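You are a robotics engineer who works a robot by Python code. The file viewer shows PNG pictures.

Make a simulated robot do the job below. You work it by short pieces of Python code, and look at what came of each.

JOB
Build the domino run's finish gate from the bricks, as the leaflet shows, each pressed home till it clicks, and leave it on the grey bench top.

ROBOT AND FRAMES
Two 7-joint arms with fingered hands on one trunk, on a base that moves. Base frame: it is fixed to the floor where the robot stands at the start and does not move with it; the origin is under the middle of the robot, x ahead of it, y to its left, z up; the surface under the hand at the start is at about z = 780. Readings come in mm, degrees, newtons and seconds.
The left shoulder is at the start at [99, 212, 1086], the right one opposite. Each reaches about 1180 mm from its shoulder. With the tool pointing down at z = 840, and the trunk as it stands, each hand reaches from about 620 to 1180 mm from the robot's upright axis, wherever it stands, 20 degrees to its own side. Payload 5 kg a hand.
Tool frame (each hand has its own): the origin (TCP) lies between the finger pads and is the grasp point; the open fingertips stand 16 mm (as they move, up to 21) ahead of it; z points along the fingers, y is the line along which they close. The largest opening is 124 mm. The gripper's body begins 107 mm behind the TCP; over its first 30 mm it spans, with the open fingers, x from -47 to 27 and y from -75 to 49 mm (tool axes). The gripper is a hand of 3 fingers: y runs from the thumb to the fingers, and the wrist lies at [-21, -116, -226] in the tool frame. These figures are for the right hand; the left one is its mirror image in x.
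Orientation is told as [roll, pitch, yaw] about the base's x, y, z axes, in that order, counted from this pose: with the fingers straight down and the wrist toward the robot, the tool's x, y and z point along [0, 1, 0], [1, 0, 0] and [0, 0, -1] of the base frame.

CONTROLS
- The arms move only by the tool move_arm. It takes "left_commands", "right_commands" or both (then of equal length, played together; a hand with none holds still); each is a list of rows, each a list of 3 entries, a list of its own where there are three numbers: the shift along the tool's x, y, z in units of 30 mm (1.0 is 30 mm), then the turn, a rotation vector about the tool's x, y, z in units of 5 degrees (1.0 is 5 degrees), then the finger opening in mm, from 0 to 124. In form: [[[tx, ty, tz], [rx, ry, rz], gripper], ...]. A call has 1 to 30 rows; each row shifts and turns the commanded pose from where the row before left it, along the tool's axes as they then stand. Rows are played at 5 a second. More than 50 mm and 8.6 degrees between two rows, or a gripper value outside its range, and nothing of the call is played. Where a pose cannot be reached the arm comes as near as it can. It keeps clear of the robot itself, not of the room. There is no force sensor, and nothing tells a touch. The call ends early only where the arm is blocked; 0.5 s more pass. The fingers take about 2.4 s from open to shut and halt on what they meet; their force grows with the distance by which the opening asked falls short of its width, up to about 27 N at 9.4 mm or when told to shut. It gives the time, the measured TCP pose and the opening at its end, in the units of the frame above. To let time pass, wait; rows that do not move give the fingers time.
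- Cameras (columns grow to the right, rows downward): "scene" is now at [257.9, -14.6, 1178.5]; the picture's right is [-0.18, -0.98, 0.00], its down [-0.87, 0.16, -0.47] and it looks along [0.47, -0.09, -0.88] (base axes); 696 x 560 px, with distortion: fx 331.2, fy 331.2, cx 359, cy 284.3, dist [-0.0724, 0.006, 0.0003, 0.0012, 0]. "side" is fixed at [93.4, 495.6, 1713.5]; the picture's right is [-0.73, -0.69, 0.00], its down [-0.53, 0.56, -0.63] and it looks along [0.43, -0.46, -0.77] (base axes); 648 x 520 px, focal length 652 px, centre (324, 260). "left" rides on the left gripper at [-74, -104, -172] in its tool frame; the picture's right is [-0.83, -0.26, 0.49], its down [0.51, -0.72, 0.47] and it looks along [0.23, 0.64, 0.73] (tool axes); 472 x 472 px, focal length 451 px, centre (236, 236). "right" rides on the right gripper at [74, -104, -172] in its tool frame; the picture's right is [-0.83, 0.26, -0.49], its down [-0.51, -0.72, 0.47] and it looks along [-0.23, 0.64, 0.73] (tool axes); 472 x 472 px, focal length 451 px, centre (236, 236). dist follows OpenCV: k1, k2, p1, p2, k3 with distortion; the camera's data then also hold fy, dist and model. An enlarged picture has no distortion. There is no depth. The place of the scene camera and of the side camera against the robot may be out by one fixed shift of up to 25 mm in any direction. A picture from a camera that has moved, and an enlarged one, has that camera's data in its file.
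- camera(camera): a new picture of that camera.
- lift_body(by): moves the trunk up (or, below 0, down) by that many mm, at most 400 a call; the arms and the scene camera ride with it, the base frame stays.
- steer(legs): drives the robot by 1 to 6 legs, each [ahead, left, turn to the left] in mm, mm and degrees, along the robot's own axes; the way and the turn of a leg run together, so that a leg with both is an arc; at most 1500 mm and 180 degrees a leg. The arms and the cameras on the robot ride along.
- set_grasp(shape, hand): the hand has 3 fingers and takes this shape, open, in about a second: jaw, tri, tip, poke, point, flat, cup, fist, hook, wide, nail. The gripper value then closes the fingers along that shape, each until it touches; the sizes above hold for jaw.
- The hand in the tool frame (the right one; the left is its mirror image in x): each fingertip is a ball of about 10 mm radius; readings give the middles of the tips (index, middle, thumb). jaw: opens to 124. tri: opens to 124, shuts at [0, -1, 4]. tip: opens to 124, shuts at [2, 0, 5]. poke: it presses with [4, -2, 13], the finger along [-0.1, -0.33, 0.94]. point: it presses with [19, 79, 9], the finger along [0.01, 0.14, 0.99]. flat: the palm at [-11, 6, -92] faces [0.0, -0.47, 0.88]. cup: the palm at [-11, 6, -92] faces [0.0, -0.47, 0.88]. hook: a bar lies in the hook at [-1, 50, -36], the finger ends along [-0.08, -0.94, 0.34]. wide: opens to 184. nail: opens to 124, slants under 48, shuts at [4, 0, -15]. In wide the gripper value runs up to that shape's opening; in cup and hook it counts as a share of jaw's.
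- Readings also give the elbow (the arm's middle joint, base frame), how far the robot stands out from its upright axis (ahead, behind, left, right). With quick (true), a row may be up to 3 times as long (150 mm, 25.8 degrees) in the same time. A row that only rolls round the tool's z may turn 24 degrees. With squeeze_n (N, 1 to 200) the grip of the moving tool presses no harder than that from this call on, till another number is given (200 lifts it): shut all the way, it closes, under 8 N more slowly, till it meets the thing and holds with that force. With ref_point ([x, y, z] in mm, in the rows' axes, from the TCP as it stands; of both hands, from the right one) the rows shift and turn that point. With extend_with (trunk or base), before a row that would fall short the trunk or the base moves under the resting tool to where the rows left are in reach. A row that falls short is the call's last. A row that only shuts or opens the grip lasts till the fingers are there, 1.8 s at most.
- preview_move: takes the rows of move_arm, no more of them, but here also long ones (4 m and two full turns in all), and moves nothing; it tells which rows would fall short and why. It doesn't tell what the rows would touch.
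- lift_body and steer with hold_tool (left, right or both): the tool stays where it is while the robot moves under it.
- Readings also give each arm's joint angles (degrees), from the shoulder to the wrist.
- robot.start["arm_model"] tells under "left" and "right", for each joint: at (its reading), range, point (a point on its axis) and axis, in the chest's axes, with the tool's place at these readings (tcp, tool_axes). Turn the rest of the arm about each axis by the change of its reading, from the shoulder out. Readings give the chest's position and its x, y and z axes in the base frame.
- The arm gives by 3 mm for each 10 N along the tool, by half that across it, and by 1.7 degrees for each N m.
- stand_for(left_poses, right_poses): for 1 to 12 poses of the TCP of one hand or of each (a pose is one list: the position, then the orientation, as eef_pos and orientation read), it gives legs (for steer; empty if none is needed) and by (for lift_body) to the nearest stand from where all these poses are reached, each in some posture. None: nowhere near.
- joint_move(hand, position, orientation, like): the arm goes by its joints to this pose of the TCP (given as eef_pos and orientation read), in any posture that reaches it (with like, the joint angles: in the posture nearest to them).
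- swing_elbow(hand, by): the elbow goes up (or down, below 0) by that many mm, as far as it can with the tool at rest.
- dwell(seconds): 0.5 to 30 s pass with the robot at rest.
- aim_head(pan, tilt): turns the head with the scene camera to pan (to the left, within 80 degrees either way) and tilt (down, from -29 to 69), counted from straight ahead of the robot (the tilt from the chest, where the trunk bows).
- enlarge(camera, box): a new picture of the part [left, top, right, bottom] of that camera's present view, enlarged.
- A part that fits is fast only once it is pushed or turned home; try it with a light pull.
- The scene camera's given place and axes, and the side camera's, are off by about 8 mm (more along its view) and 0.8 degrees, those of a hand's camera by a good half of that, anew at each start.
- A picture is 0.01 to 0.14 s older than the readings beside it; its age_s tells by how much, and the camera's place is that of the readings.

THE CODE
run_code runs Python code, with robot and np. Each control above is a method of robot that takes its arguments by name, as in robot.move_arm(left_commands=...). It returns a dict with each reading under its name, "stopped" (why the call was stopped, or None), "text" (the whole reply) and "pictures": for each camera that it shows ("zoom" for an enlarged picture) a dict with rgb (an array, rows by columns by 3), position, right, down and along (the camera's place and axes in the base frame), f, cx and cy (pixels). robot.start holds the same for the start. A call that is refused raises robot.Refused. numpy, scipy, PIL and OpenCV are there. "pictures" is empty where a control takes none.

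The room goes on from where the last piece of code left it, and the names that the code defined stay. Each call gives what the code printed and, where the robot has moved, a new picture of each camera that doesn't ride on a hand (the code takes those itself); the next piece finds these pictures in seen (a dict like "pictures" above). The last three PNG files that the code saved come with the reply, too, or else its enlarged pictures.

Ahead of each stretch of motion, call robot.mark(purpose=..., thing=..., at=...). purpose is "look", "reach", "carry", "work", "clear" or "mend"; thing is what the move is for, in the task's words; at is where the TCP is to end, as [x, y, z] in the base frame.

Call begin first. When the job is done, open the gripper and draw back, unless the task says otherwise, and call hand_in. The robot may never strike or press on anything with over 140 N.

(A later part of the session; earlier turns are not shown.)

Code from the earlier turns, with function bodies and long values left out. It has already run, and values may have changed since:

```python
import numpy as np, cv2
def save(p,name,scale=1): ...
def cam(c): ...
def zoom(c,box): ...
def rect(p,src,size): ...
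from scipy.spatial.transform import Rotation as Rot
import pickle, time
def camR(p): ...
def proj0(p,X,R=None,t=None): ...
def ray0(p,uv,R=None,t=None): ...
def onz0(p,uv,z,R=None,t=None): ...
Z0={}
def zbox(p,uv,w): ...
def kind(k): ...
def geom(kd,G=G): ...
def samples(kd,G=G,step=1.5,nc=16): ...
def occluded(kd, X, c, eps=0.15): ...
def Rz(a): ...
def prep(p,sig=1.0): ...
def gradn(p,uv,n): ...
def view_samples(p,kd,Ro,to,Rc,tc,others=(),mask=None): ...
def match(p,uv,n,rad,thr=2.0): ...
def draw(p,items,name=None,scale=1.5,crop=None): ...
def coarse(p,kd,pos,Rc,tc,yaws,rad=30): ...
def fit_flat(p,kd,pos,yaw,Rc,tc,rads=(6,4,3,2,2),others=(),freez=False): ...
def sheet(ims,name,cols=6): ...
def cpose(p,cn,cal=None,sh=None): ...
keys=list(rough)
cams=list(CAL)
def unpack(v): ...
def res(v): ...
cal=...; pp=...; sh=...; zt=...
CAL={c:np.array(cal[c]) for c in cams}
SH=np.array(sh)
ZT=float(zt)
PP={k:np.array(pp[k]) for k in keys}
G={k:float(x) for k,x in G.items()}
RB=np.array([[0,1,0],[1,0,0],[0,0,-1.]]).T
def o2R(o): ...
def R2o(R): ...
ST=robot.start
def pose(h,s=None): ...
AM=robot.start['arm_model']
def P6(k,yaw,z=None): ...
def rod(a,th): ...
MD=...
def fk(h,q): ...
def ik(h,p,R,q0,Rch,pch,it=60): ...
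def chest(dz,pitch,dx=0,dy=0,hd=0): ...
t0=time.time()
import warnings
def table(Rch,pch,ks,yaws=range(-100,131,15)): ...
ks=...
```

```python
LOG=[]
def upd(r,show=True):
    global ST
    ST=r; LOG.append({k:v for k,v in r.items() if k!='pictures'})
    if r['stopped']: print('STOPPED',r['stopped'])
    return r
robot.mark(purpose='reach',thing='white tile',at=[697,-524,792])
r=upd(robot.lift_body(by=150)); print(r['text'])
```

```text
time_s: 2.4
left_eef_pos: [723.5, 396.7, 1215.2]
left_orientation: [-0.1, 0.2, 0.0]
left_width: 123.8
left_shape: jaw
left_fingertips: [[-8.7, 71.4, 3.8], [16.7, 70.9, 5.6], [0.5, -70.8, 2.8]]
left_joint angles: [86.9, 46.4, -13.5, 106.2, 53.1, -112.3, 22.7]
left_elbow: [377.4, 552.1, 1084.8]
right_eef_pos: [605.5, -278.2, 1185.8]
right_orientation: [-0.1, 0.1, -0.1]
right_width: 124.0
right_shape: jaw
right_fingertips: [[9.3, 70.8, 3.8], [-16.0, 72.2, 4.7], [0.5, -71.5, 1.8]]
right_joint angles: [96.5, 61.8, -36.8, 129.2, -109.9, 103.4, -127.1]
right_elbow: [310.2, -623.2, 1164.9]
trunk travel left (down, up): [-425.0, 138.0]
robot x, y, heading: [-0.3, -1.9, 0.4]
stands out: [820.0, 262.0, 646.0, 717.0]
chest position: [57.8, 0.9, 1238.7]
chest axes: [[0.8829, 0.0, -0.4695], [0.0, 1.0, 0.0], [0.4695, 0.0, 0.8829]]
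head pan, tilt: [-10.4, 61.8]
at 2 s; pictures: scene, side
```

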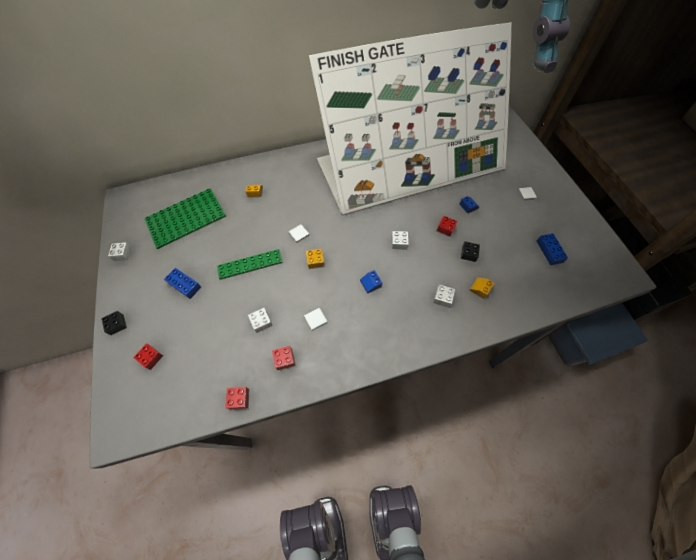

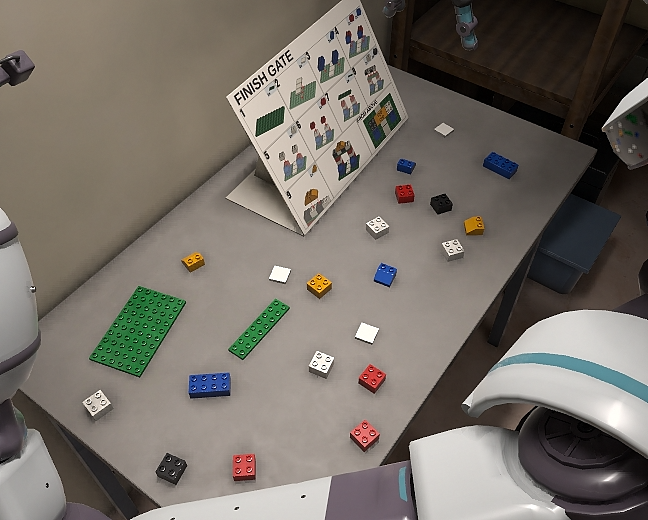

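```python
S1=seen['scene']; D1=seen['side']
def proj(p,cn,X): return proj0(p,X,*cpose(p,cn))
def tri(obs):
    A=np.zeros((3,3)); b=np.zeros(3)
    for p,cn,uv in obs:
        t,d=ray0(p,uv,*cpose(p,cn)); d=d[0]/np.linalg.norm(d[0]); M=np.eye(3)-np.outer(d,d); A+=M; b+=M@t
    return np.linalg.solve(A,b)
print('TL',tri([(S1,'scene',(309,55)),(D1,'side',(227,96))]),'BL',tri([(S1,'scene',(342,214)),(D1,'side',(304,235))]),'BR',tri([(S1,'scene',(505,168)),(D1,'side',(408,119))]),'foot',tri([(S1,'scene',(317,157)),(D1,'side',(226,198))]))
print('table',onz0(S1,[(106,187),(90,467),(656,288),(512,110)],ZT,*cpose(S1,'scene')))
save(zoom('scene',[305,20,520,210]),'a.png',1.6)
need=[('left','base',-67,0),('left','base',23,0),('left','r3',-95,0),('left','r2',-84,0),('left','r1',-42,0),('left','os1',-99,0),('left','bs1',16,0),('left','w2',18,0),('left','k1',20,0),
('right','base',23,1),('right','base',113,1),('right','base',-67,1),('right','bs1',16,1),('right','bs2',19,1),('right','t3',-2,1),('right','os2',134,1),('right','w4',62,1),('right','B2',3,1)]
print([(a[0],b,c) for a,b,c,d in need])
Rch=np.array(ST['chest axes']).T; pch=np.array(ST['chest position'])
for dx,dy in((0,0),(0,80),(-60,0),(-60,80),(-60,150),(-100,50),(-100,100),(-140,80)):
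    row=[]
    for h,k,yw,fam in need:
        q0=MD[h]['at'].copy()
        if fam: q0[4:]=[70,-107,53]
        q,ok,mg,el=ik(h,np.r_[PP[k][:2],ZT+25],o2R([0,0,yw]),q0,Rch,pch+[dx,dy,0],50); row.append('%4d'%mg if ok else '   .')
    print('%5d%5d'%(dx,dy),' '.join(row))
```

```text
TL [ 850.3   -62.55 1045.56] BL [705.17 -88.55 784.62] BR [ 778.82 -498.58  785.21] foot [892.49 -54.99 782.9 ]
table [[ 902.81  464.64  778.57]
 [ 283.31  386.66  778.57]
 [ 416.42 -697.38  778.57]
 [1006.72 -622.09  778.57]]
[('l', 'base', -67), ('l', 'base', 23), ('l', 'r3', -95), ('l', 'r2', -84), ('l', 'r1', -42), ('l', 'os1', -99), ('l', 'bs1', 16), ('l', 'w2', 18), ('l', 'k1', 20), ('r', 'base', 23), ('r', 'base', 113), ('r', 'base', -67), ('r', 'bs1', 16), ('r', 'bs2', 19), ('r', 't3', -2), ('r', 'os2', 134), ('r', 'w4', 62), ('r', 'B2', 3)]
    0    0   37   21    2    5    6   33   20    3    8   29   21    4    6   33   41   28   11   22
    0   80   38   18    2    8    2   34   20    8    5   37   30   14    6   39   49   25   16   30
  -60    0   35   25    9   13   13   30   22    9   15   26   10    .   14   42   50   27   19   29
  -60   80   36   22    9   15    9   31   22   14   12   34   23   11   14   48   58   24   23   37
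  -60  150   37   20   11   18    8   30   17   19   12   41   31   19   15   54   63   21   28   45
 -100   50   34   26   14   19   15   28   23   16   18   29    .    2   19   52   60   25   26   38
 -100  100   35   24   14   21   14   27   23   19   17   34   16   11   19   56   61   23   30   43
 -140   80   34   28   19   25   19    .   22   16   22   29    .    .   24   58   59   23   34   46
at 2 s; pictures: a.png
```

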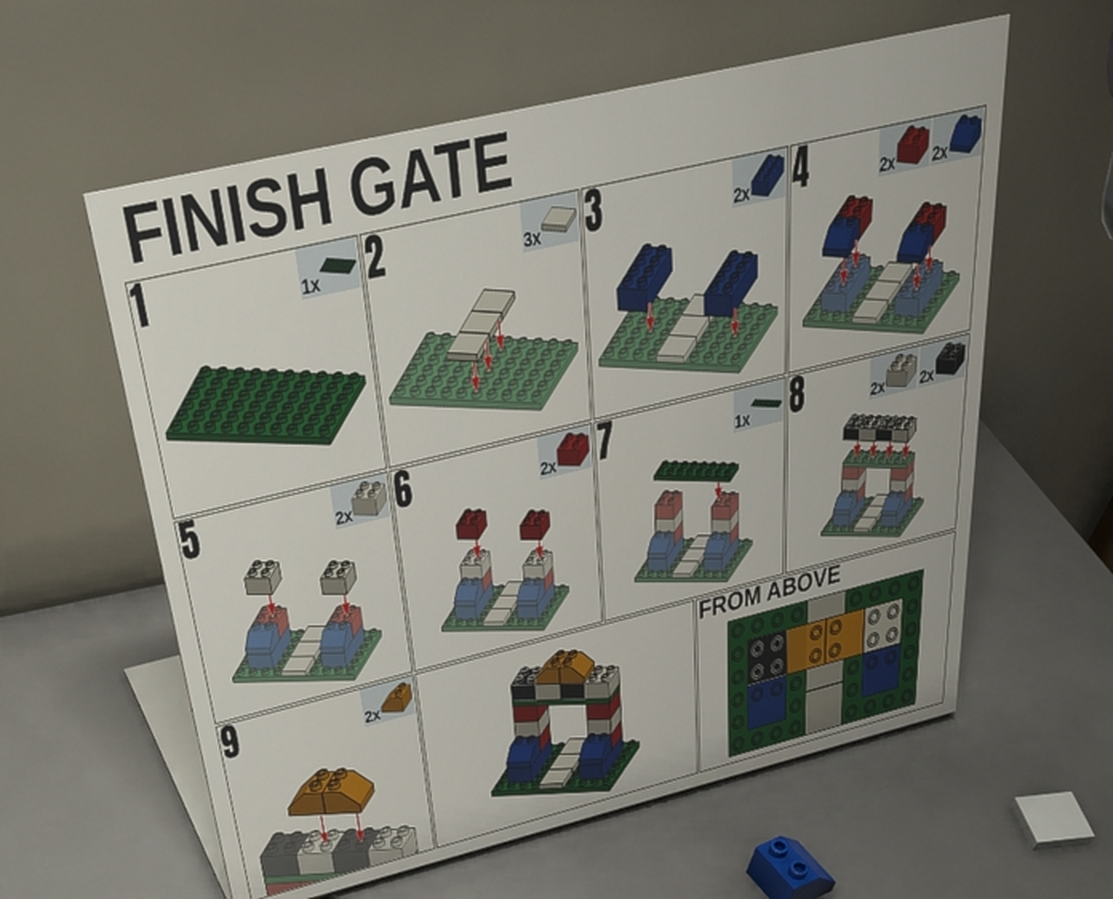

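```python
robot.mark(purpose='reach',thing='white tile',at=[697,-524,792])
r=upd(robot.steer(legs=[[-70,150,0]])); print(r['text'])
```

```text
time_s: 4.9
left_eef_pos: [651.8, 549.3, 1214.8]
left_orientation: [-0.1, 0.1, 0.0]
left_width: 123.8
left_shape: jaw
left_fingertips: [[-8.7, 71.4, 3.8], [16.7, 70.9, 5.6], [0.5, -70.8, 2.8]]
left_joint angles: [87.0, 46.4, -13.5, 106.1, 53.1, -112.3, 22.6]
left_elbow: [306.3, 703.5, 1084.1]
right_eef_pos: [531.7, -125.2, 1186.5]
right_orientation: [-0.1, 0.0, -0.1]
right_width: 124.0
right_shape: jaw
right_fingertips: [[9.3, 70.8, 3.8], [-16.0, 72.2, 4.7], [0.5, -71.5, 1.8]]
right_joint angles: [96.5, 61.8, -36.8, 129.2, -109.9, 103.4, -127.1]
right_elbow: [243.6, -473.5, 1168.4]
trunk travel left (down, up): [-424.0, 139.0]
robot x, y, heading: [-71.7, 154.0, -0.1]
stands out: [819.0, 262.0, 647.0, 717.0]
chest position: [-14.4, 152.8, 1239.1]
chest axes: [[0.8834, -0.0002, -0.4685], [-0.0001, 1.0, -0.0006], [0.4685, 0.0006, 0.8834]]
head pan, tilt: [-10.4, 61.8]
at 5 s; pictures: scene, side
```

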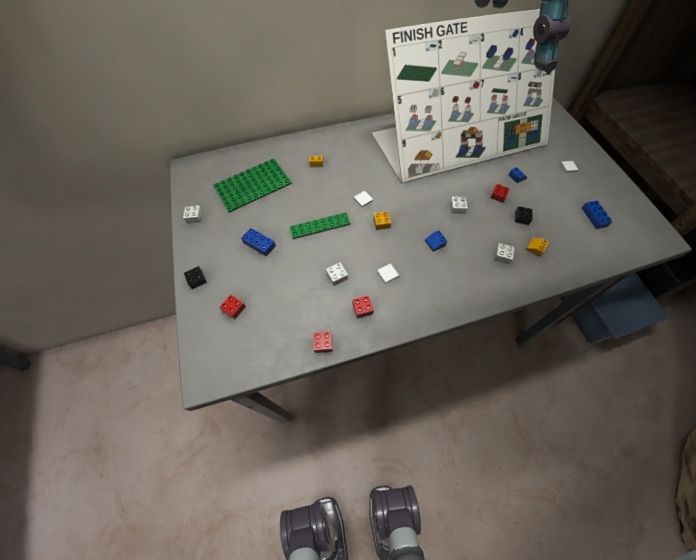

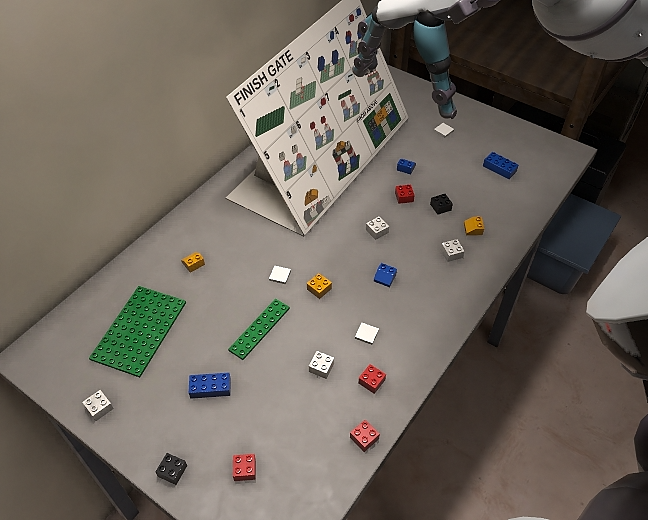

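```python
from functools import lru_cache
_s=samples; SC={}
def samples(kd,G_=None,step=1.0,nc=20):
    if kd not in SC: SC[kd]=_s(kd,G,step,nc)
    return SC[kd]
def rv(R): return cv2.Rodrigues(np.ascontiguousarray(R))[0].ravel()
def Rv(v): return cv2.Rodrigues(np.asarray(v,float))[0]
D2R=np.pi/180
OBS=[]; GRP={}
def reduce_obs(p,cn,inst,kd,Ro,to,Rc,tc,others=(),rad=2.0,grp=None,store=True):
    i,uv,n,L=view_samples(p,kd,Ro,to,Rc,tc,others); ok,m,g=match(p,uv,n,rad); i,m,n=i[ok],m[ok],n[ok]
    if len(i)<30: return None
    X=samples(kd)[0][i]
    f=lambda d:((proj0(p,(X@Rv(d[:3]*D2R).T+d[3:])@Ro.T+to,Rc,tc)-m)*n).sum(1)
    r0=f(np.zeros(6)); J=np.stack([(f(np.eye(6)[j]*.01)-r0)/.01 for j in range(6)],1); d=np.zeros(6)
    for it in range(6):
        w=1/(1+((r0+J@d)/0.7)**2); H=(J*w[:,None]).T@J/1.7**2+np.eye(6)/20**2; d=-np.linalg.solve(H,(J*w[:,None]).T@r0/1.7**2)
    C=np.linalg.inv(H); vd=Ro.T@(to-tc); C[3:,3:]+=np.eye(3)*0.08**2+np.outer(vd,vd)*0.004**2; C[:3,:3]+=np.eye(3)*0.15**2
    o=dict(cn=cn,inst=inst,grp=grp if grp is not None else (cn,ST['time_s']),Rg=camR(p),tg=np.array(p['position'],float),R0=Rc.T@Ro,t0=Rc.T@(to-tc),d=d,W=np.linalg.cholesky(np.linalg.inv(C)).T,n=len(i),fr=ok.mean())
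    if store: OBS.append(o)
    return o
def ocam(o,cal,sh,g):
    R=o['Rg']@Rv((cal[:3]+g[:3])*D2R); t=o['tg']+o['Rg']@(cal[3:]+g[3:])
    if o['cn'] in('scene','side'): t=t+sh
    return R,t
def ores(o,Rc,tc,Ro,to):
    return o['W']@(np.r_[rv(o['R0'].T@Rc.T@Ro)/D2R,o['R0'].T@(Rc.T@(to-tc)-o['t0'])]-o['d'])
INST={k:PP[k] for k in PP}   # flat poses of part instances
GS={'scene':np.r_[[.04]*3,[.3]*3],'side':np.r_[[.001]*3,[.01]*3],'left':np.r_[[.06]*3,[.25]*3],'right':np.r_[[.06]*3,[.25]*3]}
def BA(its=3,verbose=True):
    global SH,ZT
    V={('cal',c):CAL[c].copy() for c in CAL}; V['sh']=SH.copy(); V['zt']=np.array([ZT])
    for o in OBS:
        V['g',o['grp']]=GRP.get(o['grp'],np.zeros(6)).copy(); V['p',o['inst']]=np.array(INST[o['inst']],float)
    ix={}; N=0
    for k,x in V.items(): ix[k]=np.arange(N,N+len(x)); N+=len(x)
    v=np.concatenate(list(V.values())); pw=np.zeros(N); pm=np.zeros(N)
    for k in V:
        if k[0]=='cal': pw[ix[k]]=1/np.repeat((0.5,5) if k[1] in('scene','side') else (0.3,2.7),3)
        if k[0]=='g': pw[ix[k]]=1/GS[k[1][0]]
    pw[ix['sh']]=1/15; pw[ix['zt']]=1/ZS; pm[ix['zt']]=ZP
    for it in range(its):
        H=np.diag(pw**2+1e-6); b=pw**2*(v-pm); chi=[]
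        for o in OBS:
            I=np.r_[ix['cal',o['cn']],ix['sh'],ix['g',o['grp']],ix['p',o['inst']],ix['zt']]; dz=o.get('dz',0)
            def f(y): return ores(o,*ocam(o,y[:6],y[6:9],y[9:15]),Rv([0,0,y[17]*D2R]),np.array([y[15],y[16],y[18]+dz]))
            y=v[I]; r=f(y); J=np.stack([(f(y+e*.01)-r)/.01 for e in np.eye(19)],1); c2=r@r; chi.append(c2)
            w=1 if it==0 else 1/(1+c2/40)
            H[np.ix_(I,I)]+=w*J.T@J; b[I]+=w*J.T@r
        v=v-np.linalg.solve(H,b)
    sd=np.sqrt(np.diag(np.linalg.inv(H)))
    for k in V:
        if k[0]=='cal': CAL[k[1]]=v[ix[k]]
        if k[0]=='g': GRP[k[1]]=v[ix[k]]
        if k[0]=='p':
            INST[k[1]]=v[ix[k]]
            if k[1] in PP: PP[k[1]]=v[ix[k]]
    SH=v[ix['sh']]; ZT=float(v[ix['zt']][0])
    if verbose:
        for c in CAL: print(c,CAL[c],sd[ix['cal',c]])
        print('SH',SH,'ZT %.2f'%ZT,sd[ix['zt']],'chi med',np.median(chi).round(1),'bad',[(o['cn'],o['inst'],int(c)) for o,c in zip(OBS,chi) if c>60])
ZP,ZS=780,6
for (k,cn),p in Z0.items():
    reduce_obs(p,cn,k,kind(k),Rz(PP[k][2]),np.r_[PP[k][:2],ZT],*cpose(p,cn),grp=(cn,0))
BA()
CUR={}
def view(cn):
    if CUR.get(cn,(None,))[0]!=ST['time_s']: CUR[cn]=(ST['time_s'],cam(cn))
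    return CUR[cn][1]
def shot(cn,X,size):
    p=view(cn); Rc,tc=cpose(p,cn); dep=(np.asarray(X)-tc)@Rc[:,2]; H,W=p['rgb'].shape[:2]
    if dep<30: return None
    uv=proj(p,cn,X)[0]
    if not(-20<uv[0]<W+20 and -20<uv[1]<H+20): return None
    w=np.clip(size*p['f']/dep*W/H,W/6,W)
    return zoom(cn,zbox(p,uv,w))
SIZE={'base':200,'lintel':160,'B1':95,'B2':95}
def measure(cn,k,inst=None,rad=16,store=True,ims=None,others=()):
    inst=inst or k; q=INST[inst]; kd=kind(k); pos=np.r_[q[:2],ZT]
    p=shot(cn,pos+[0,0,8],SIZE.get(k,75))
    if p is None: return None
    Rc,tc=cpose(p,cn); s,pos2,yw=coarse(p,kd,pos,Rc,tc,[q[2]],rad=rad)
    x,e,fr=fit_flat(p,kd,pos2,yw,Rc,tc,rads=(5,3,2),others=others); 
    x2,e,fr=fit_flat(p,kd,x[:3],x[3],Rc,tc,rads=(3,2),freez=True,others=others)
    print(cn,k,'score %.1f'%s,'d',x[[0,1,3]]-q,'dz %.1f'%(x2[2]-ZT),'e %.2f fr %.2f'%(e,fr))
    if store and fr>0.5: reduce_obs(p,cn,inst,kd,Rz(x2[3]),x2[:3],Rc,tc,others=others)
    if ims is not None: ims.append(cv2.resize(draw(p,[view_samples(p,kd,Rz(x2[3]),x2[:3],Rc,tc,others)[1]],scale=1),(400,400*p['rgb'].shape[0]//p['rgb'].shape[1]))[:320])
    return x
for k in('base','t1','t3','r3','k1','B2','w4','os1','w1','w2','bs1'): measure('scene',k)
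BA(); print(GRP)
```

```text
scene [-0.47  0.3  -0.27  6.08 -5.67 -4.69] [0.05 0.09 0.15 3.47 3.51 3.47]
side [-0.11 -0.13  0.23 -3.28  6.13  2.34] [0.03 0.11 0.13 3.54 3.47 3.46]
left [ 0.22  0.01 -0.46 -0.27 -0.88  5.01] [0.2  0.18 0.16 2.01 2.13 1.97]
right [-0.11  0.14 -0.49  0.7   1.94 -5.03] [0.15 0.13 0.14 2.05 2.09 1.97]
SH [ 16.14 -16.75  10.07] ZT 778.41 [1.89] chi med 0.9 bad []
scene base score 8.5 d [ 0.04  0.04 -0.  ] dz 0.1 e 0.27 fr 0.96
scene t1 score 9.6 d [-0.04  0.16 -0.21] dz 2.6 e 0.20 fr 0.99
scene t3 score 7.7 d [ 0.09  0.23 -0.02] dz 1.7 e 0.24 fr 0.97
scene r3 score 8.5 d [0.25 0.07 0.1 ] dz -0.2 e 0.26 fr 0.97
scene k1 score 8.9 d [-0.    0.05 -0.09] dz -0.5 e 0.25 fr 0.92
scene B2 score 8.4 d [-0.04  0.31 -0.02] dz -0.4 e 0.25 fr 0.95
scene w4 score 7.1 d [0.07 0.14 0.06] dz 2.2 e 0.25 fr 0.83
scene os1 score 8.7 d [0.11 0.01 0.16] dz 0.3 e 0.36 fr 0.95
scene w1 score 7.7 d [ 0.18 -0.03 -0.07] dz 1.6 e 0.25 fr 0.88
scene w2 score 8.2 d [ 0.18  0.1  -0.04] dz 1.5 e 0.25 fr 0.94
scene bs1 score 8.5 d [ 0.07  0.17 -0.03] dz -1.6 e 0.26 fr 0.95
scene [-0.47  0.31 -0.25  6.13 -5.61 -4.87] [0.04 0.06 0.1  3.45 3.47 3.46]
side [-0.11 -0.11  0.25 -3.43  6.14  2.5 ] [0.03 0.07 0.09 3.48 3.46 3.45]
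left [ 0.23  0.02 -0.44 -0.19 -0.97  5.11] [0.19 0.17 0.14 2.01 2.09 1.94]
right [-0.12  0.15 -0.48  0.63  1.96 -5.16] [0.13 0.11 0.11 2.03 2.07 1.93]
SH [ 16.32 -16.57  10.07] ZT 778.51 [1.88] chi med 1.1 bad []
{('scene', 0): array([-0.  ,  0.  ,  0.  , -0.01,  0.01,  0.05]), ('side', 0): array([-0., -0.,  0., -0.,  0.,  0.]), ('right', 0): array([-0.  ,  0.01, -0.02,  0.01,  0.02, -0.04]), ('left', 0): array([ 0.01,  0.  , -0.02, -0.  , -0.01,  0.04]), ('scene', 4.9): array([-0.  ,  0.  , -0.  ,  0.03, -0.03, -0.07])}
at 5 s; pictures: 091_zoom.png, 092_zoom.png, 093_zoom.png
```

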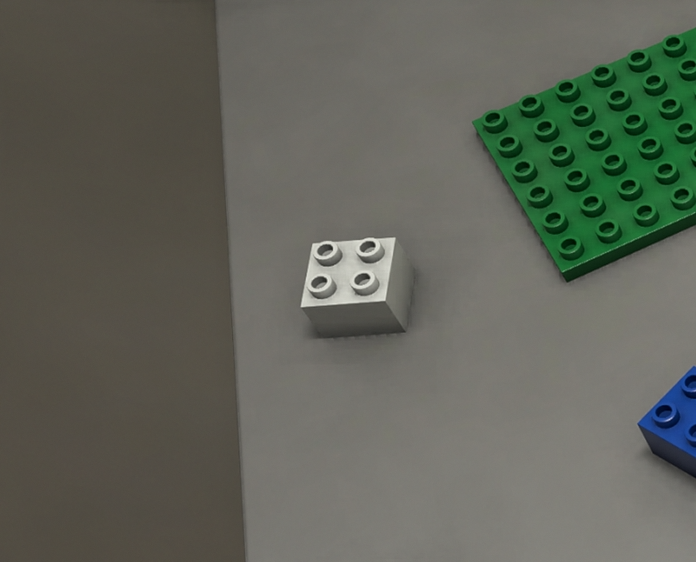

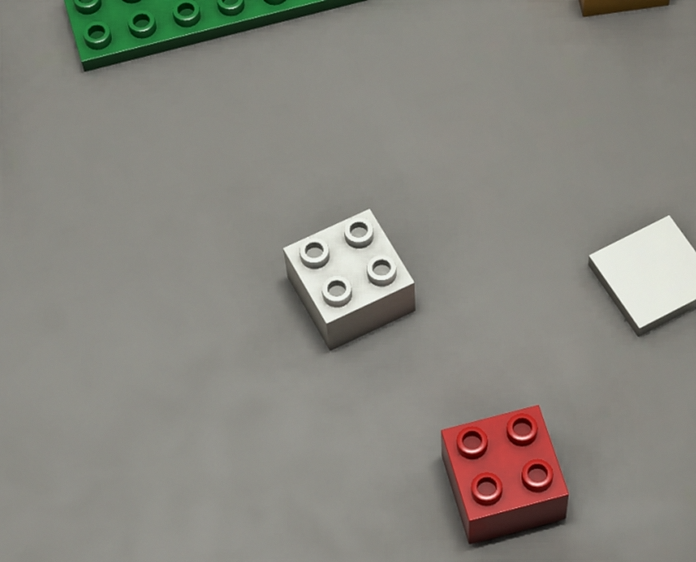

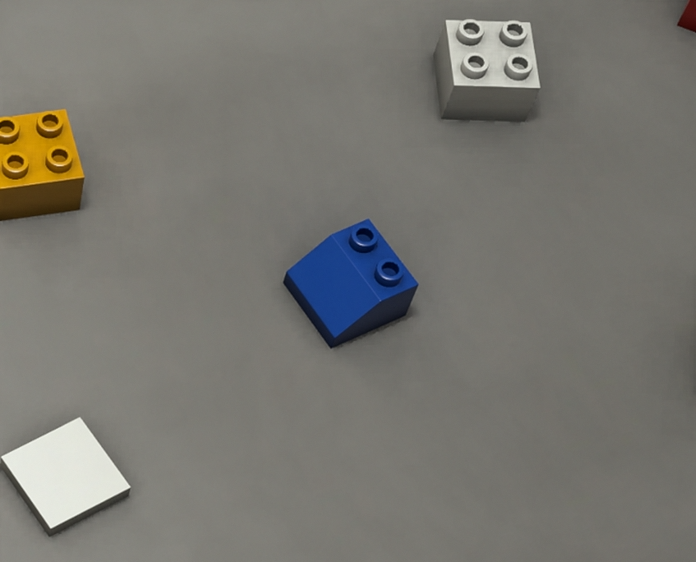

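```python
from scipy.spatial.transform import Slerp
from scipy.interpolate import PchipInterpolator
CMD={h:pose(h) for h in('left','right')}; GR={'left':124.,'right':124.}
def RY(y): return o2R([0,0,y])
def plan(h,wps,v=42.,w=7.8,ease=True,blend=35.):
    """wps: (pos, R or yaw, opening or None); smooth path with rounded corners"""
    P=[CMD[h][0]]; Rs=[CMD[h][1]]; g=[GR[h]]
    for p,R,o in wps:
        P.append(np.array(p,float)); Rs.append(Rs[-1] if R is None else RY(R) if np.isscalar(R) else R); g.append(g[-1] if o is None else o)
    P=np.array(P); seg=[max(np.linalg.norm(P[i+1]-P[i])/v,np.linalg.norm(rv(Rs[i].T@Rs[i+1]))/D2R/w,1e-3) for i in range(len(P)-1)]
    s=np.r_[0,np.cumsum(seg)]; L=s[-1]
    n=max(1,int(np.ceil(L-1e-6+(1.4 if ease and L>1 else 0))))
    if ease and n>=3:
        wt=np.ones(n); wt[0]=.55; wt[-1]=.35
        if n>4: wt[-2]=.75
        u=np.cumsum(wt)/wt.sum()*L
    else: u=np.arange(1,n+1)/n*L
    sl=Slerp(s,Rot.from_matrix(np.array(Rs))); out=[]
    for x in u:
        b=min(blend/v,x,L-x); xs=np.clip(x+np.linspace(-b,b,9),0,L)
        out.append((np.array([np.interp(xs,s,P[:,j]).mean() for j in range(3)]),sl(min(x,L)).as_matrix(),float(np.interp(x,s,g))))
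    return out
def rows(h,ps):
    p,R=CMD[h]; out=[]
    for q,Q,o in ps:
        out.append([(R.T@(q-p)/30).tolist(),(rv(R.T@Q)/D2R/5).tolist(),float(np.clip(o,0,124))]); p,R=q,Q
    return out
def stat(h):
    p,R=pose(h); print('%s t=%.1f pos'%(h,ST['time_s']),p,'ori',ST[h+'_orientation'],'err',p-CMD[h][0],rv(R@CMD[h][1].T)/D2R,'w',ST[h+'_width'],'tips',ST[h+'_fingertips'])
def play(left=None,right=None,preview=False,**kw):
    ps={h:x for h,x in(('left',left),('right',right)) if x}
    n=max(len(x) for x in ps.values())
    for h in ps: ps[h]=list(ps[h])+[ps[h][-1]]*(n-len(ps[h]))
    if preview: return robot.preview_move(**{h+'_commands':rows(h,x) for h,x in ps.items()})['text']
    for a in range(0,n,30):
        r=upd(robot.move_arm(**{h+'_commands':rows(h,x[a:a+30]) for h,x in ps.items()},**kw))
        for h,x in ps.items():
            l=x[a:a+30][-1]; CMD[h]=(l[0].copy(),l[1].copy()); GR[h]=l[2]; stat(h)
        if r['stopped']:
            print(r['text']); raise RuntimeError('stopped')
    return r
def go(h,wps,v=42.,w=7.8,ease=True,blend=35.,**kw): return play(**{h:plan(h,wps,v,w,ease,blend)},**kw)
def ikq(h,p,yaw,q0=None):
    return ik(h,np.array(p,float),RY(yaw),ST[h+'_joint angles'] if q0 is None else q0,np.array(ST['chest axes']).T,np.array(ST['chest position']))
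q0=MD['right']['at'].copy(); q0[4:]=[70,-107,53]
qq=ikq('right',[590,-470,1030],-2,q0); print(qq)
robot.mark(purpose='reach',thing='white tile',at=[697,-524,792])
r=upd(robot.joint_move(hand='right',position=[590,-470,1030],orientation=[0,0,-2],like=qq[0].tolist())); print(r['text'])
CMD['right']=(np.array([590,-470,1030.]),RY(-2))
```

```text
(array([ 50.47,  91.86, -20.99, 101.8 ,  82.45, -55.26,  16.06]), np.True_, np.float64(42.19532842929658), array([  33.28, -537.49, 1245.37]))
time_s: 11.3
left_eef_pos: [653.0, 549.2, 1216.5]
left_orientation: [-0.1, 0.1, 0.0]
left_width: 123.8
left_shape: jaw
left_fingertips: [[-8.7, 71.4, 3.8], [16.7, 70.9, 5.6], [0.5, -70.8, 2.8]]
left_joint angles: [87.1, 46.5, -13.5, 106.1, 53.2, -112.3, 22.6]
left_elbow: [311.3, 701.9, 1085.7]
right_eef_pos: [589.1, -470.4, 1031.2]
right_orientation: [0.0, -0.1, -1.8]
right_width: 124.1
right_shape: jaw
right_fingertips: [[9.3, 70.8, 3.8], [-16.0, 72.2, 4.7], [0.5, -71.5, 1.8]]
right_joint angles: [49.6, 92.2, -20.3, 102.1, 82.6, -54.8, 16.1]
right_elbow: [32.9, -540.1, 1247.9]
trunk travel left (down, up): [-424.0, 139.0]
robot x, y, heading: [-71.8, 154.1, -0.1]
stands out: [819.0, 262.0, 647.0, 772.0]
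chest position: [-13.8, 151.0, 1239.0]
chest axes: [[0.8831, -0.0001, -0.4692], [0.0001, 1.0, -0.0001], [0.4692, 0.0, 0.8831]]
head pan, tilt: [-10.4, 61.8]
at 11 s; pictures: scene, side
```

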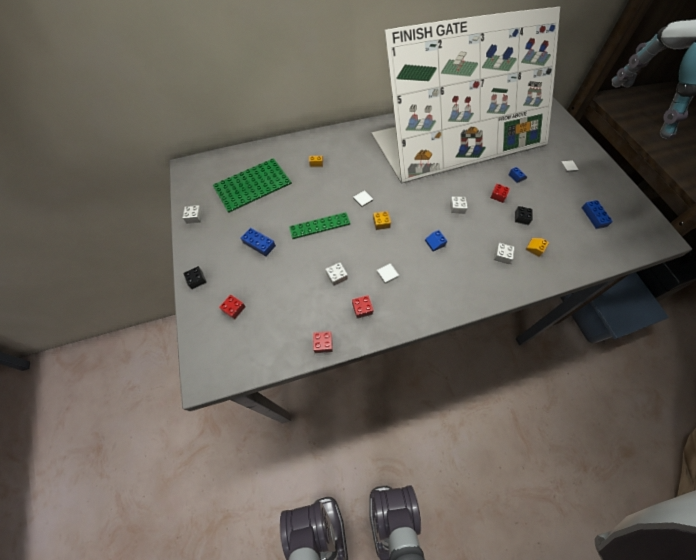

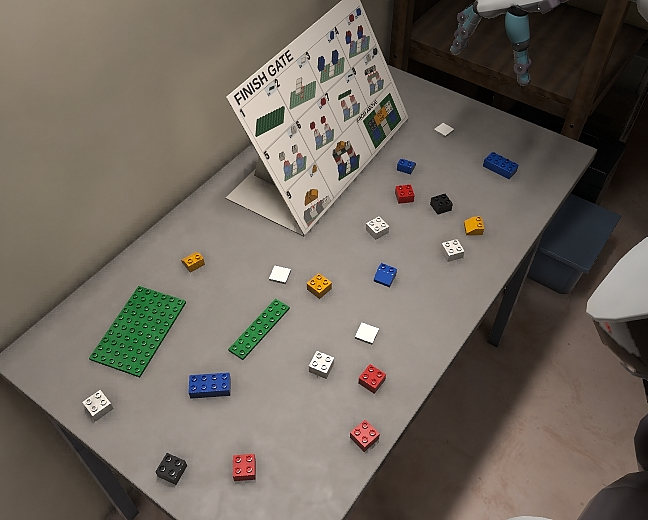

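```python
ims=[]
for k in('bs2','r4','t3','B2'): measure('right',k,rad=24,ims=ims)
robot.mark(purpose='reach',thing='white tile',at=[671,9,782])
r=upd(robot.set_grasp(shape='nail',hand='left')); print(r['left_width'],r['left_fingertips'])
CMD['left']=pose('left'); GR['left']=r['left_width']
yw=PP['t1'][2]-90
ps=plan('left',[([665,120,930],yw*0.85,48),(np.r_[PP['t1'][:2],ZT+50],yw,42)])
print(play(left=ps,preview=True))
```

```text
right bs2 score 6.9 d [1.09 0.79 0.07] dz 0.6 e 0.47 fr 0.92
right t3 score 7.5 d [0.97 0.82 0.12] dz 0.7 e 0.25 fr 0.96
116.2 [[0.7, 71.0, 2.7], [13.9, -4.2, -50.2], [0.5, -70.8, 2.8]]
every row is in reach
left fingertips at the last pose, as now bent (base frame): [[703.0, -55.0, 824.0], [680.0, 18.0, 878.0], [638.0, 73.0, 825.0]]
at 12 s; pictures: scene, side, 097_zoom.png, 098_zoom.png
```

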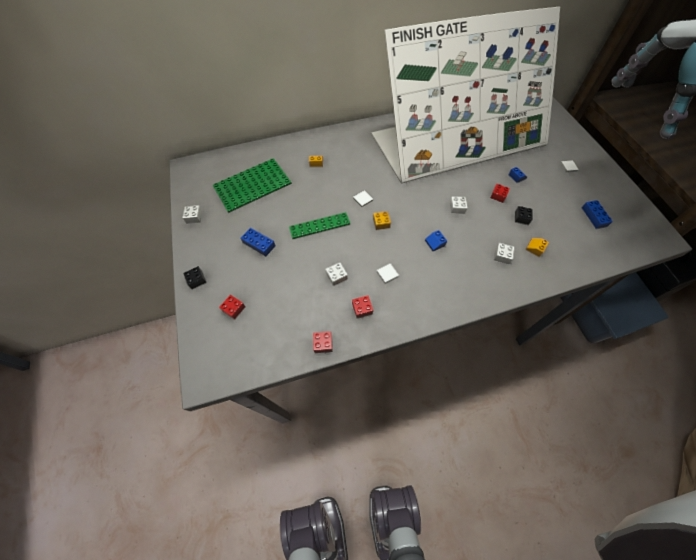

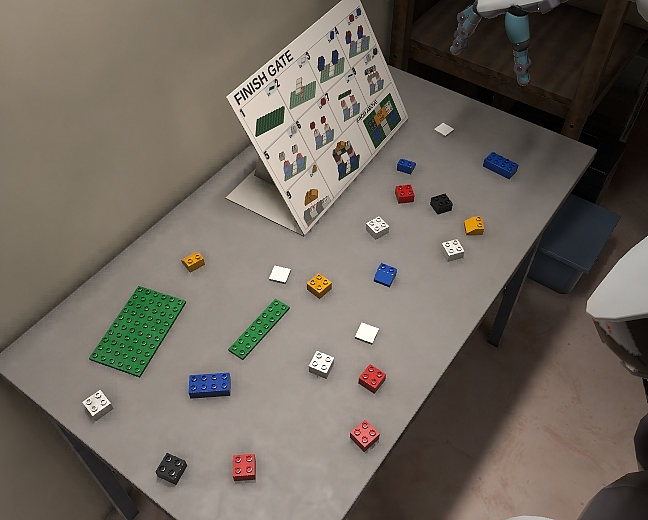

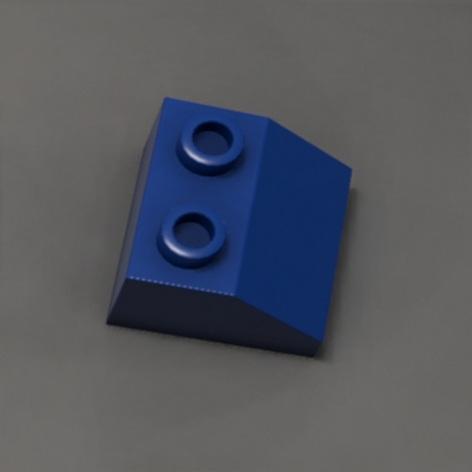

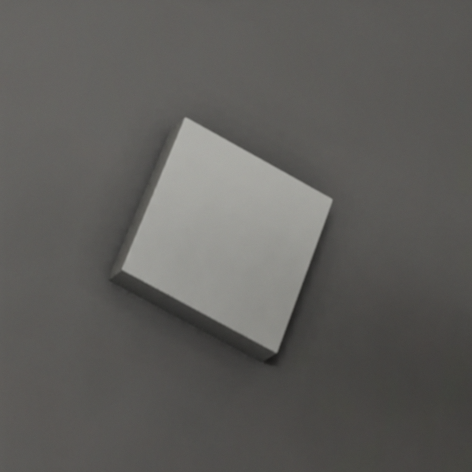

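```python
play(left=ps); print(ST['left_joint angles'],ST['chest position'])
ims=[]
for k in('t1','o','lintel'): measure('left',k,rad=50,ims=ims,store=False)
save(view('left'),'a.png',1.5); sheet(ims,'b.png',3)
save(shot('scene',pose('left')[0],160),'c.png',1.2)
```

```text
left t=18.3 pos [671.3  12.2 827.8] ori [0.3, 0.2, -62.9] err [ 0.17  3.85 -0.71] [ 0.31 -0.18 -0.07] w 42.5 tips [[-2.2, 31.0, -13.6], [13.8, -4.5, -56.1], [-3.0, -31.6, -17.0]]
[76.5, 14.6, -53.1, 90.4, 52.4, -72.2, -8.0] [-13.9, 151.0, 1239.3]
left t1 score 7.0 d [-2.64 -1.49  0.07] dz -0.5 e 0.26 fr 0.89
left o score 9.4 d [-2.32 -1.53  0.01] dz -0.6 e 0.27 fr 0.98
at 18 s; pictures: scene, side, a.png, b.png, c.png
```

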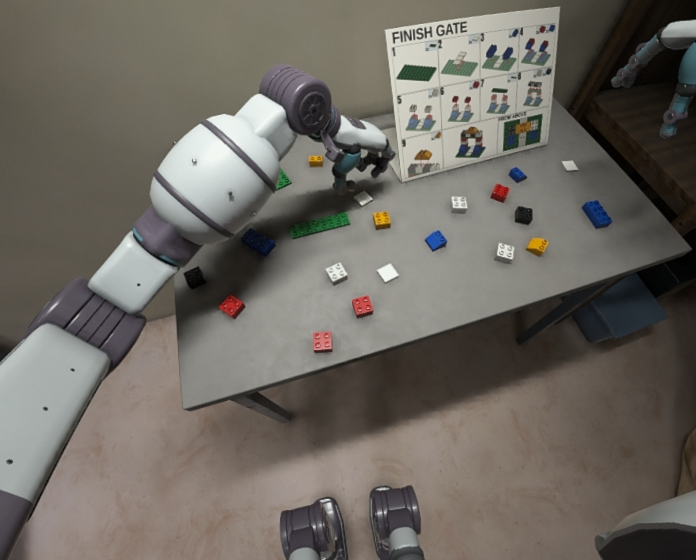

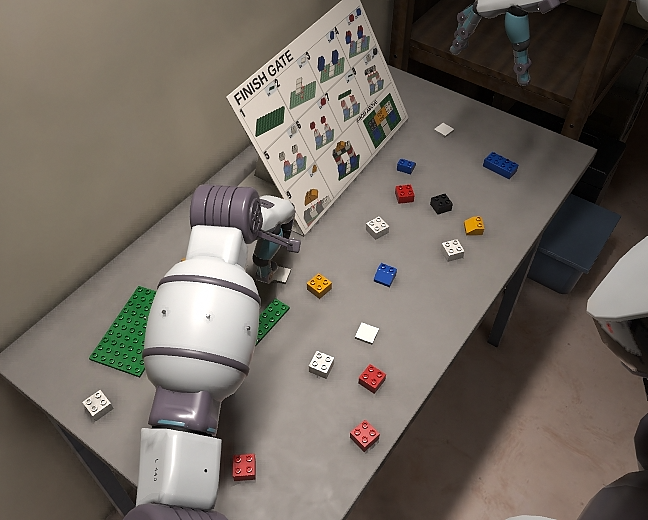

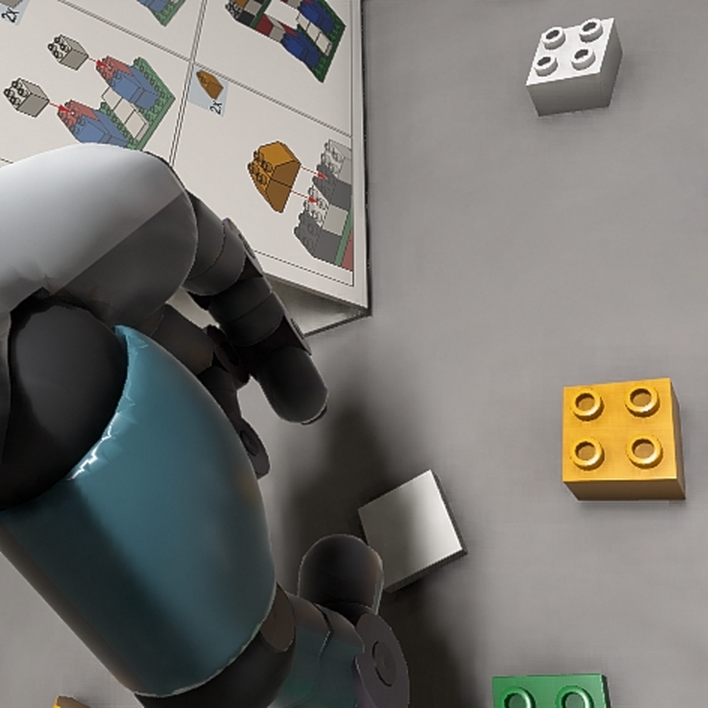

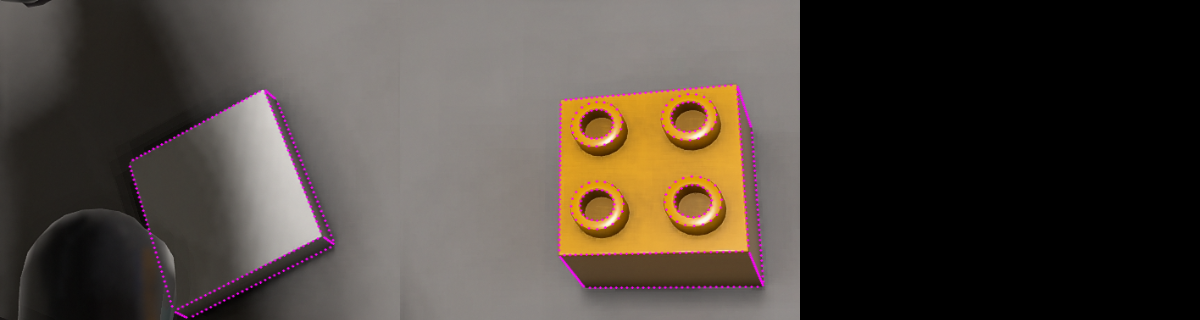

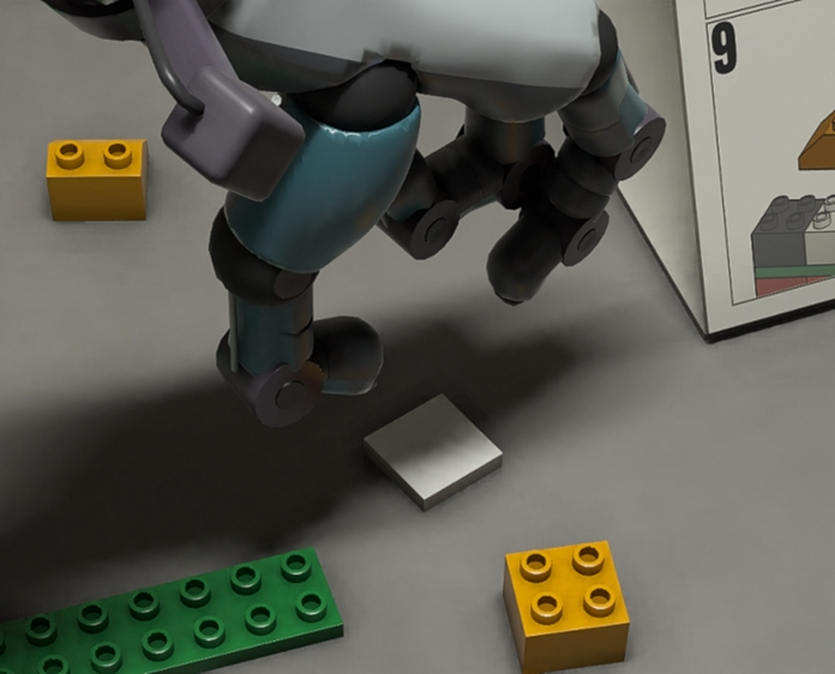

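```python
GS['left']=GS['right']=np.r_[[.08]*3,[.5]*3]
for k in('t1','o','w3'): measure('left',k,rad=50)
BA(); print(PP['t1'],PP['base'])
p,R=pose('left'); tips=np.array(ST['left_fingertips'])@R.T+p; print(tips)
ims=[]
for cn,sz in(('scene',90),('left',100)):
    z=shot(cn,(tips[0]+tips[2])/2,sz); 
    save(draw(z,[proj(z,cn,tips[[0,2]])],scale=1.5),cn+'.png')
```

```text
left t1 score 7.0 d [-2.64 -1.49  0.04] dz -0.5 e 0.25 fr 0.90
left o score 9.4 d [-2.32 -1.53  0.01] dz -0.6 e 0.27 fr 0.98
left w3 score 7.3 d [-2.15 -1.87  0.04] dz 0.9 e 0.49 fr 0.93
scene [-0.48  0.29 -0.3   6.01 -5.65 -4.84] [0.04 0.06 0.09 3.45 3.47 3.46]
side [-0.11 -0.14  0.21 -3.18  6.31  2.37] [0.03 0.07 0.08 3.47 3.46 3.45]
left [ 0.14 -0.16 -0.32  0.27  0.9   3.46] [0.11 0.12 0.1  1.28 1.3  1.51]
right [-0.15  0.11 -0.54 -0.73  2.8  -6.54] [0.12 0.1  0.1  1.35 1.52 1.6 ]
SH [ 14.03 -15.72   9.94] ZT 778.38 [1.85] chi med 1.0 bad []
[668.9    9.75  27.23] [760.19 256.65 112.87]
[[683.42 -16.47 841.28]
 [681.36  22.18 883.99]
 [654.18  38.87 844.89]]
at 18 s; pictures: scene.png, left.png
```

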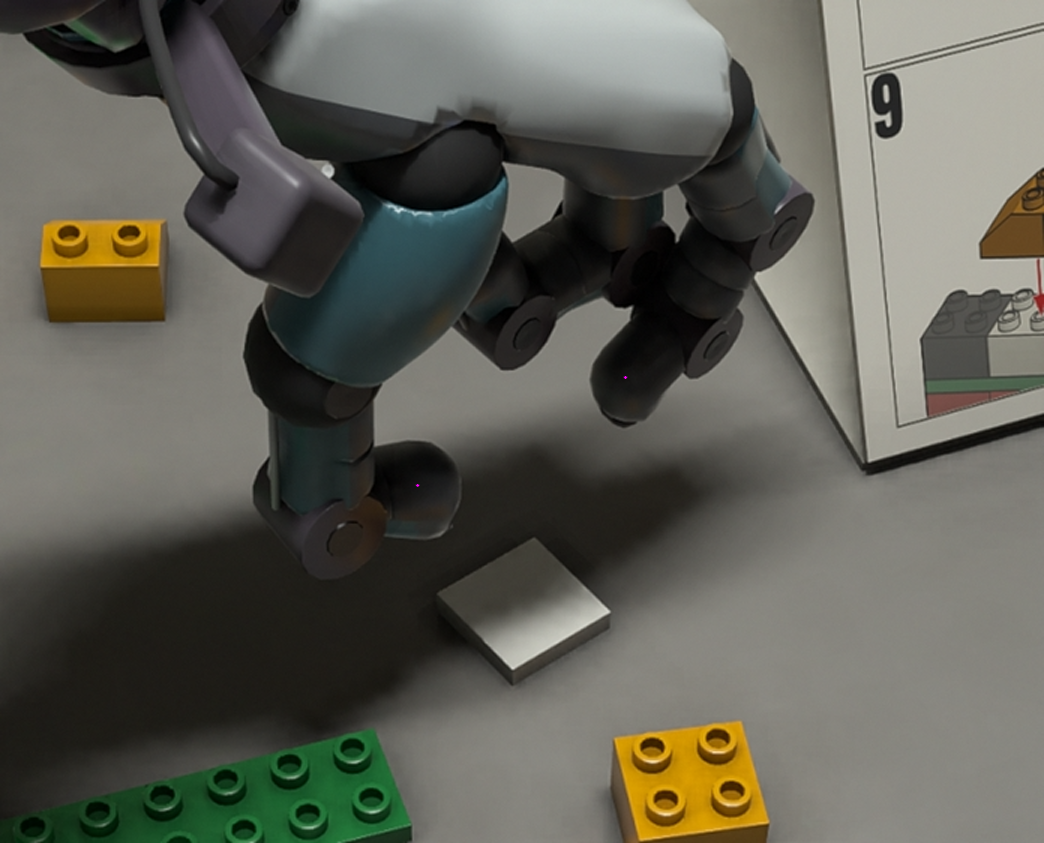

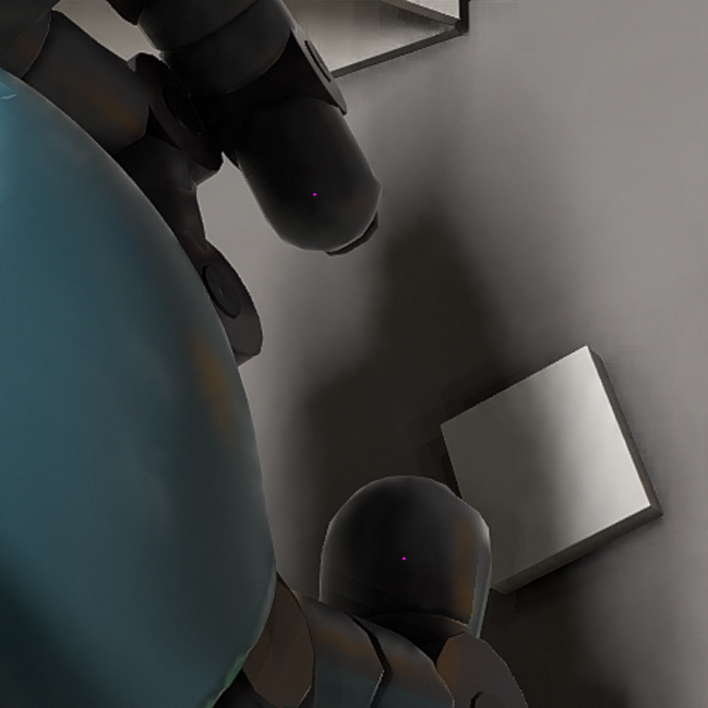

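```python
def sync(h): CMD[h]=pose(h)
sync('left')
yw=PP['t1'][2]-90; R=RY(yw)
tgt=np.r_[PP['t1'][:2],0]-R@np.array([-2.6,-0.3,0])
go('left',[(tgt+[0,0,ZT+12],yw,42),(tgt+[0,0,ZT-4],yw,42)],v=16,blend=5)
p,R=pose('left'); tips=np.array(ST['left_fingertips'])@R.T+p; print(tips)
for cn,sz in(('scene',90),('left',90)):
    z=shot(cn,(tips[0]+tips[2])/2,sz); 
    save(draw(z,[proj(z,cn,tips[[0,2]])],scale=1.2),cn+'.png')
measure('left','o')
```

```text
left t=19.6 pos [669.7   6.4 774.2] ori [-0.1, -0.4, -62.8] err [-1.65 -4.27 -0.18] [-0.4  -0.09 -0.03] w 43.1 tips [[-3.6, 30.9, -14.6], [13.8, -4.5, -56.1], [-3.2, -32.3, -15.7]]
[[680.6  -22.63 789.02]
 [679.83  17.1  830.24]
 [652.06  33.77 789.68]]
left o score 8.9 d [ 0.93 -0.22  0.03] dz -0.9 e 0.28 fr 0.98
at 20 s; pictures: scene, side, scene.png, left.png
```

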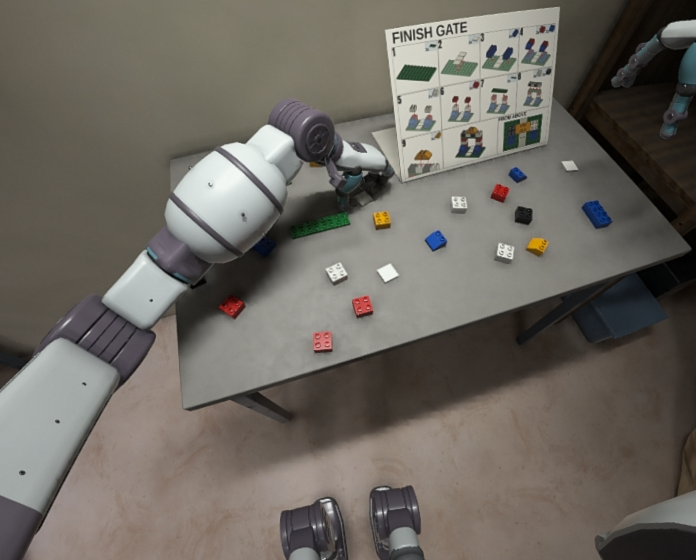

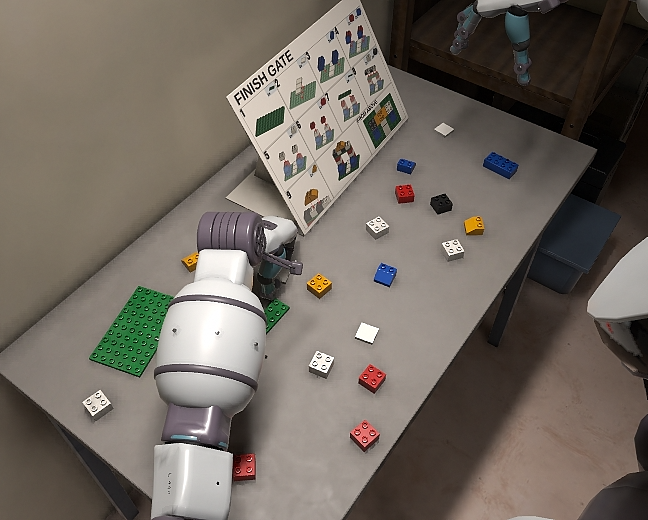

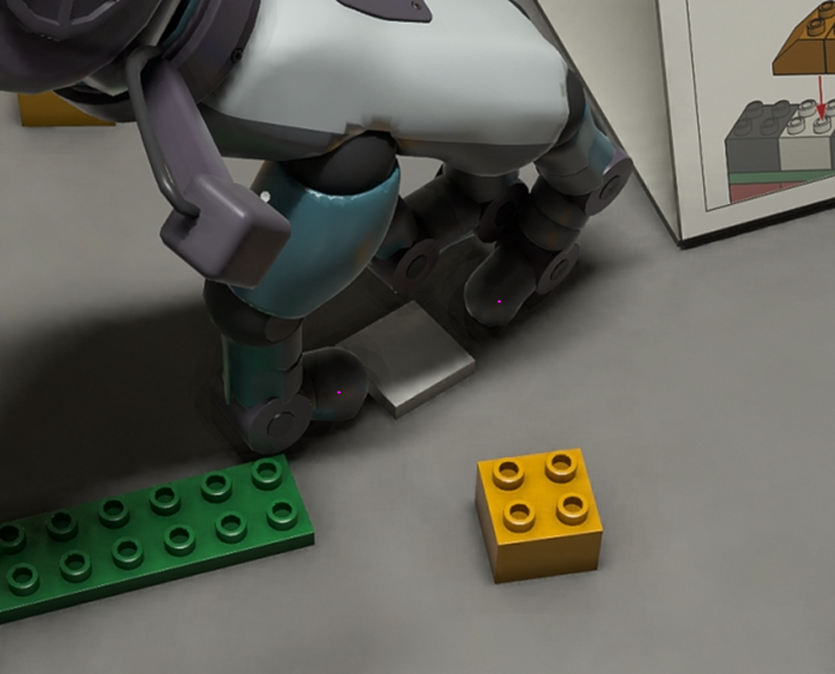

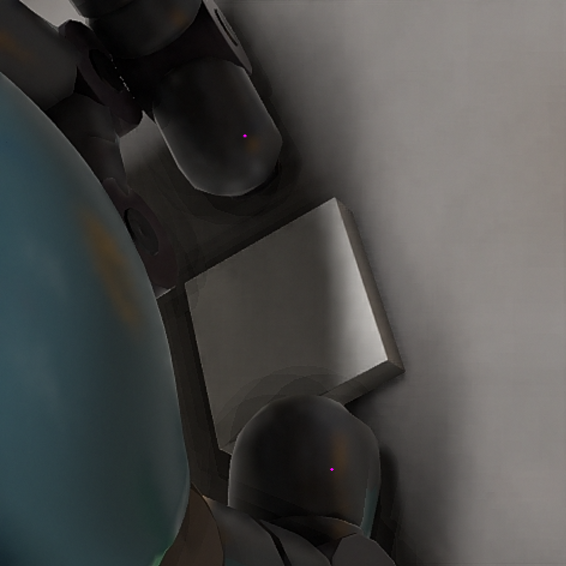

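```python
r=robot.camera(camera='left'); print({k:v for k,v in r.items() if k!='pictures'}); print({k:v for k,v in r['pictures']['left'].items() if k!='rgb'})
p,R=pose('left'); print(p+R@np.array([-74,-104,-172]))
print(LOG[-2]['left_joint angles'],LOG[-1]['left_joint angles'],LOG[-2]['chest position'],LOG[-1]['chest position'],LOG[-2]['chest axes'],LOG[-1]['chest axes'])
ims=[]
measure('scene','lintel',store=False,ims=ims); measure('scene','t1',store=False,ims=ims); measure('left','t1',store=False,ims=ims,rad=30); sheet(ims,'a.png',3)
print(robot.preview_move(left_commands=[[[0,0,0],[0,0,0],42]])['text'])
```

```text
{'stopped': None, 'text': 'taken', 'taken': ''}
{'position': array([557.7,  66.8, 945. ]), 'right': array([-0.86, -0.15, -0.49]), 'down': array([ 0.12,  0.87, -0.48]), 'along': array([ 0.5 , -0.47, -0.73]), 'f': 450.6, 'cx': 236.0, 'cy': 236.0, 'age_s': 0.037}
[556.06  66.28 945.6 ]
[76.5, 14.6, -53.1, 90.4, 52.4, -72.2, -8.0] [73.4, 14.2, -53.9, 87.3, 51.0, -67.6, -10.4] [-13.9, 151.0, 1239.3] [-14.2, 151.0, 1239.4] [[0.8833, -0.0001, -0.4689], [0.0001, 1.0, -0.0001], [0.4689, 0.0001, 0.8833]] [[0.8834, -0.0001, -0.4685], [0.0, 1.0, -0.0001], [0.4685, 0.0001, 0.8834]]
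scene lintel score 8.0 d [ 0.13  0.2  -0.06] dz 0.5 e 0.26 fr 0.97
scene t1 score 7.4 d [ 0.07  0.09 -0.23] dz 3.8 e 0.21 fr 0.80
left t1 score 6.3 d [ 0.63 -0.29 -0.02] dz -0.4 e 0.24 fr 0.79
every row is in reach
left fingertips at the last pose, as now bent (base frame): [[681.0, -22.0, 789.0], [680.0, 17.0, 829.0], [653.0, 34.0, 790.0]]
at 20 s; pictures: scene, side, a.png
```

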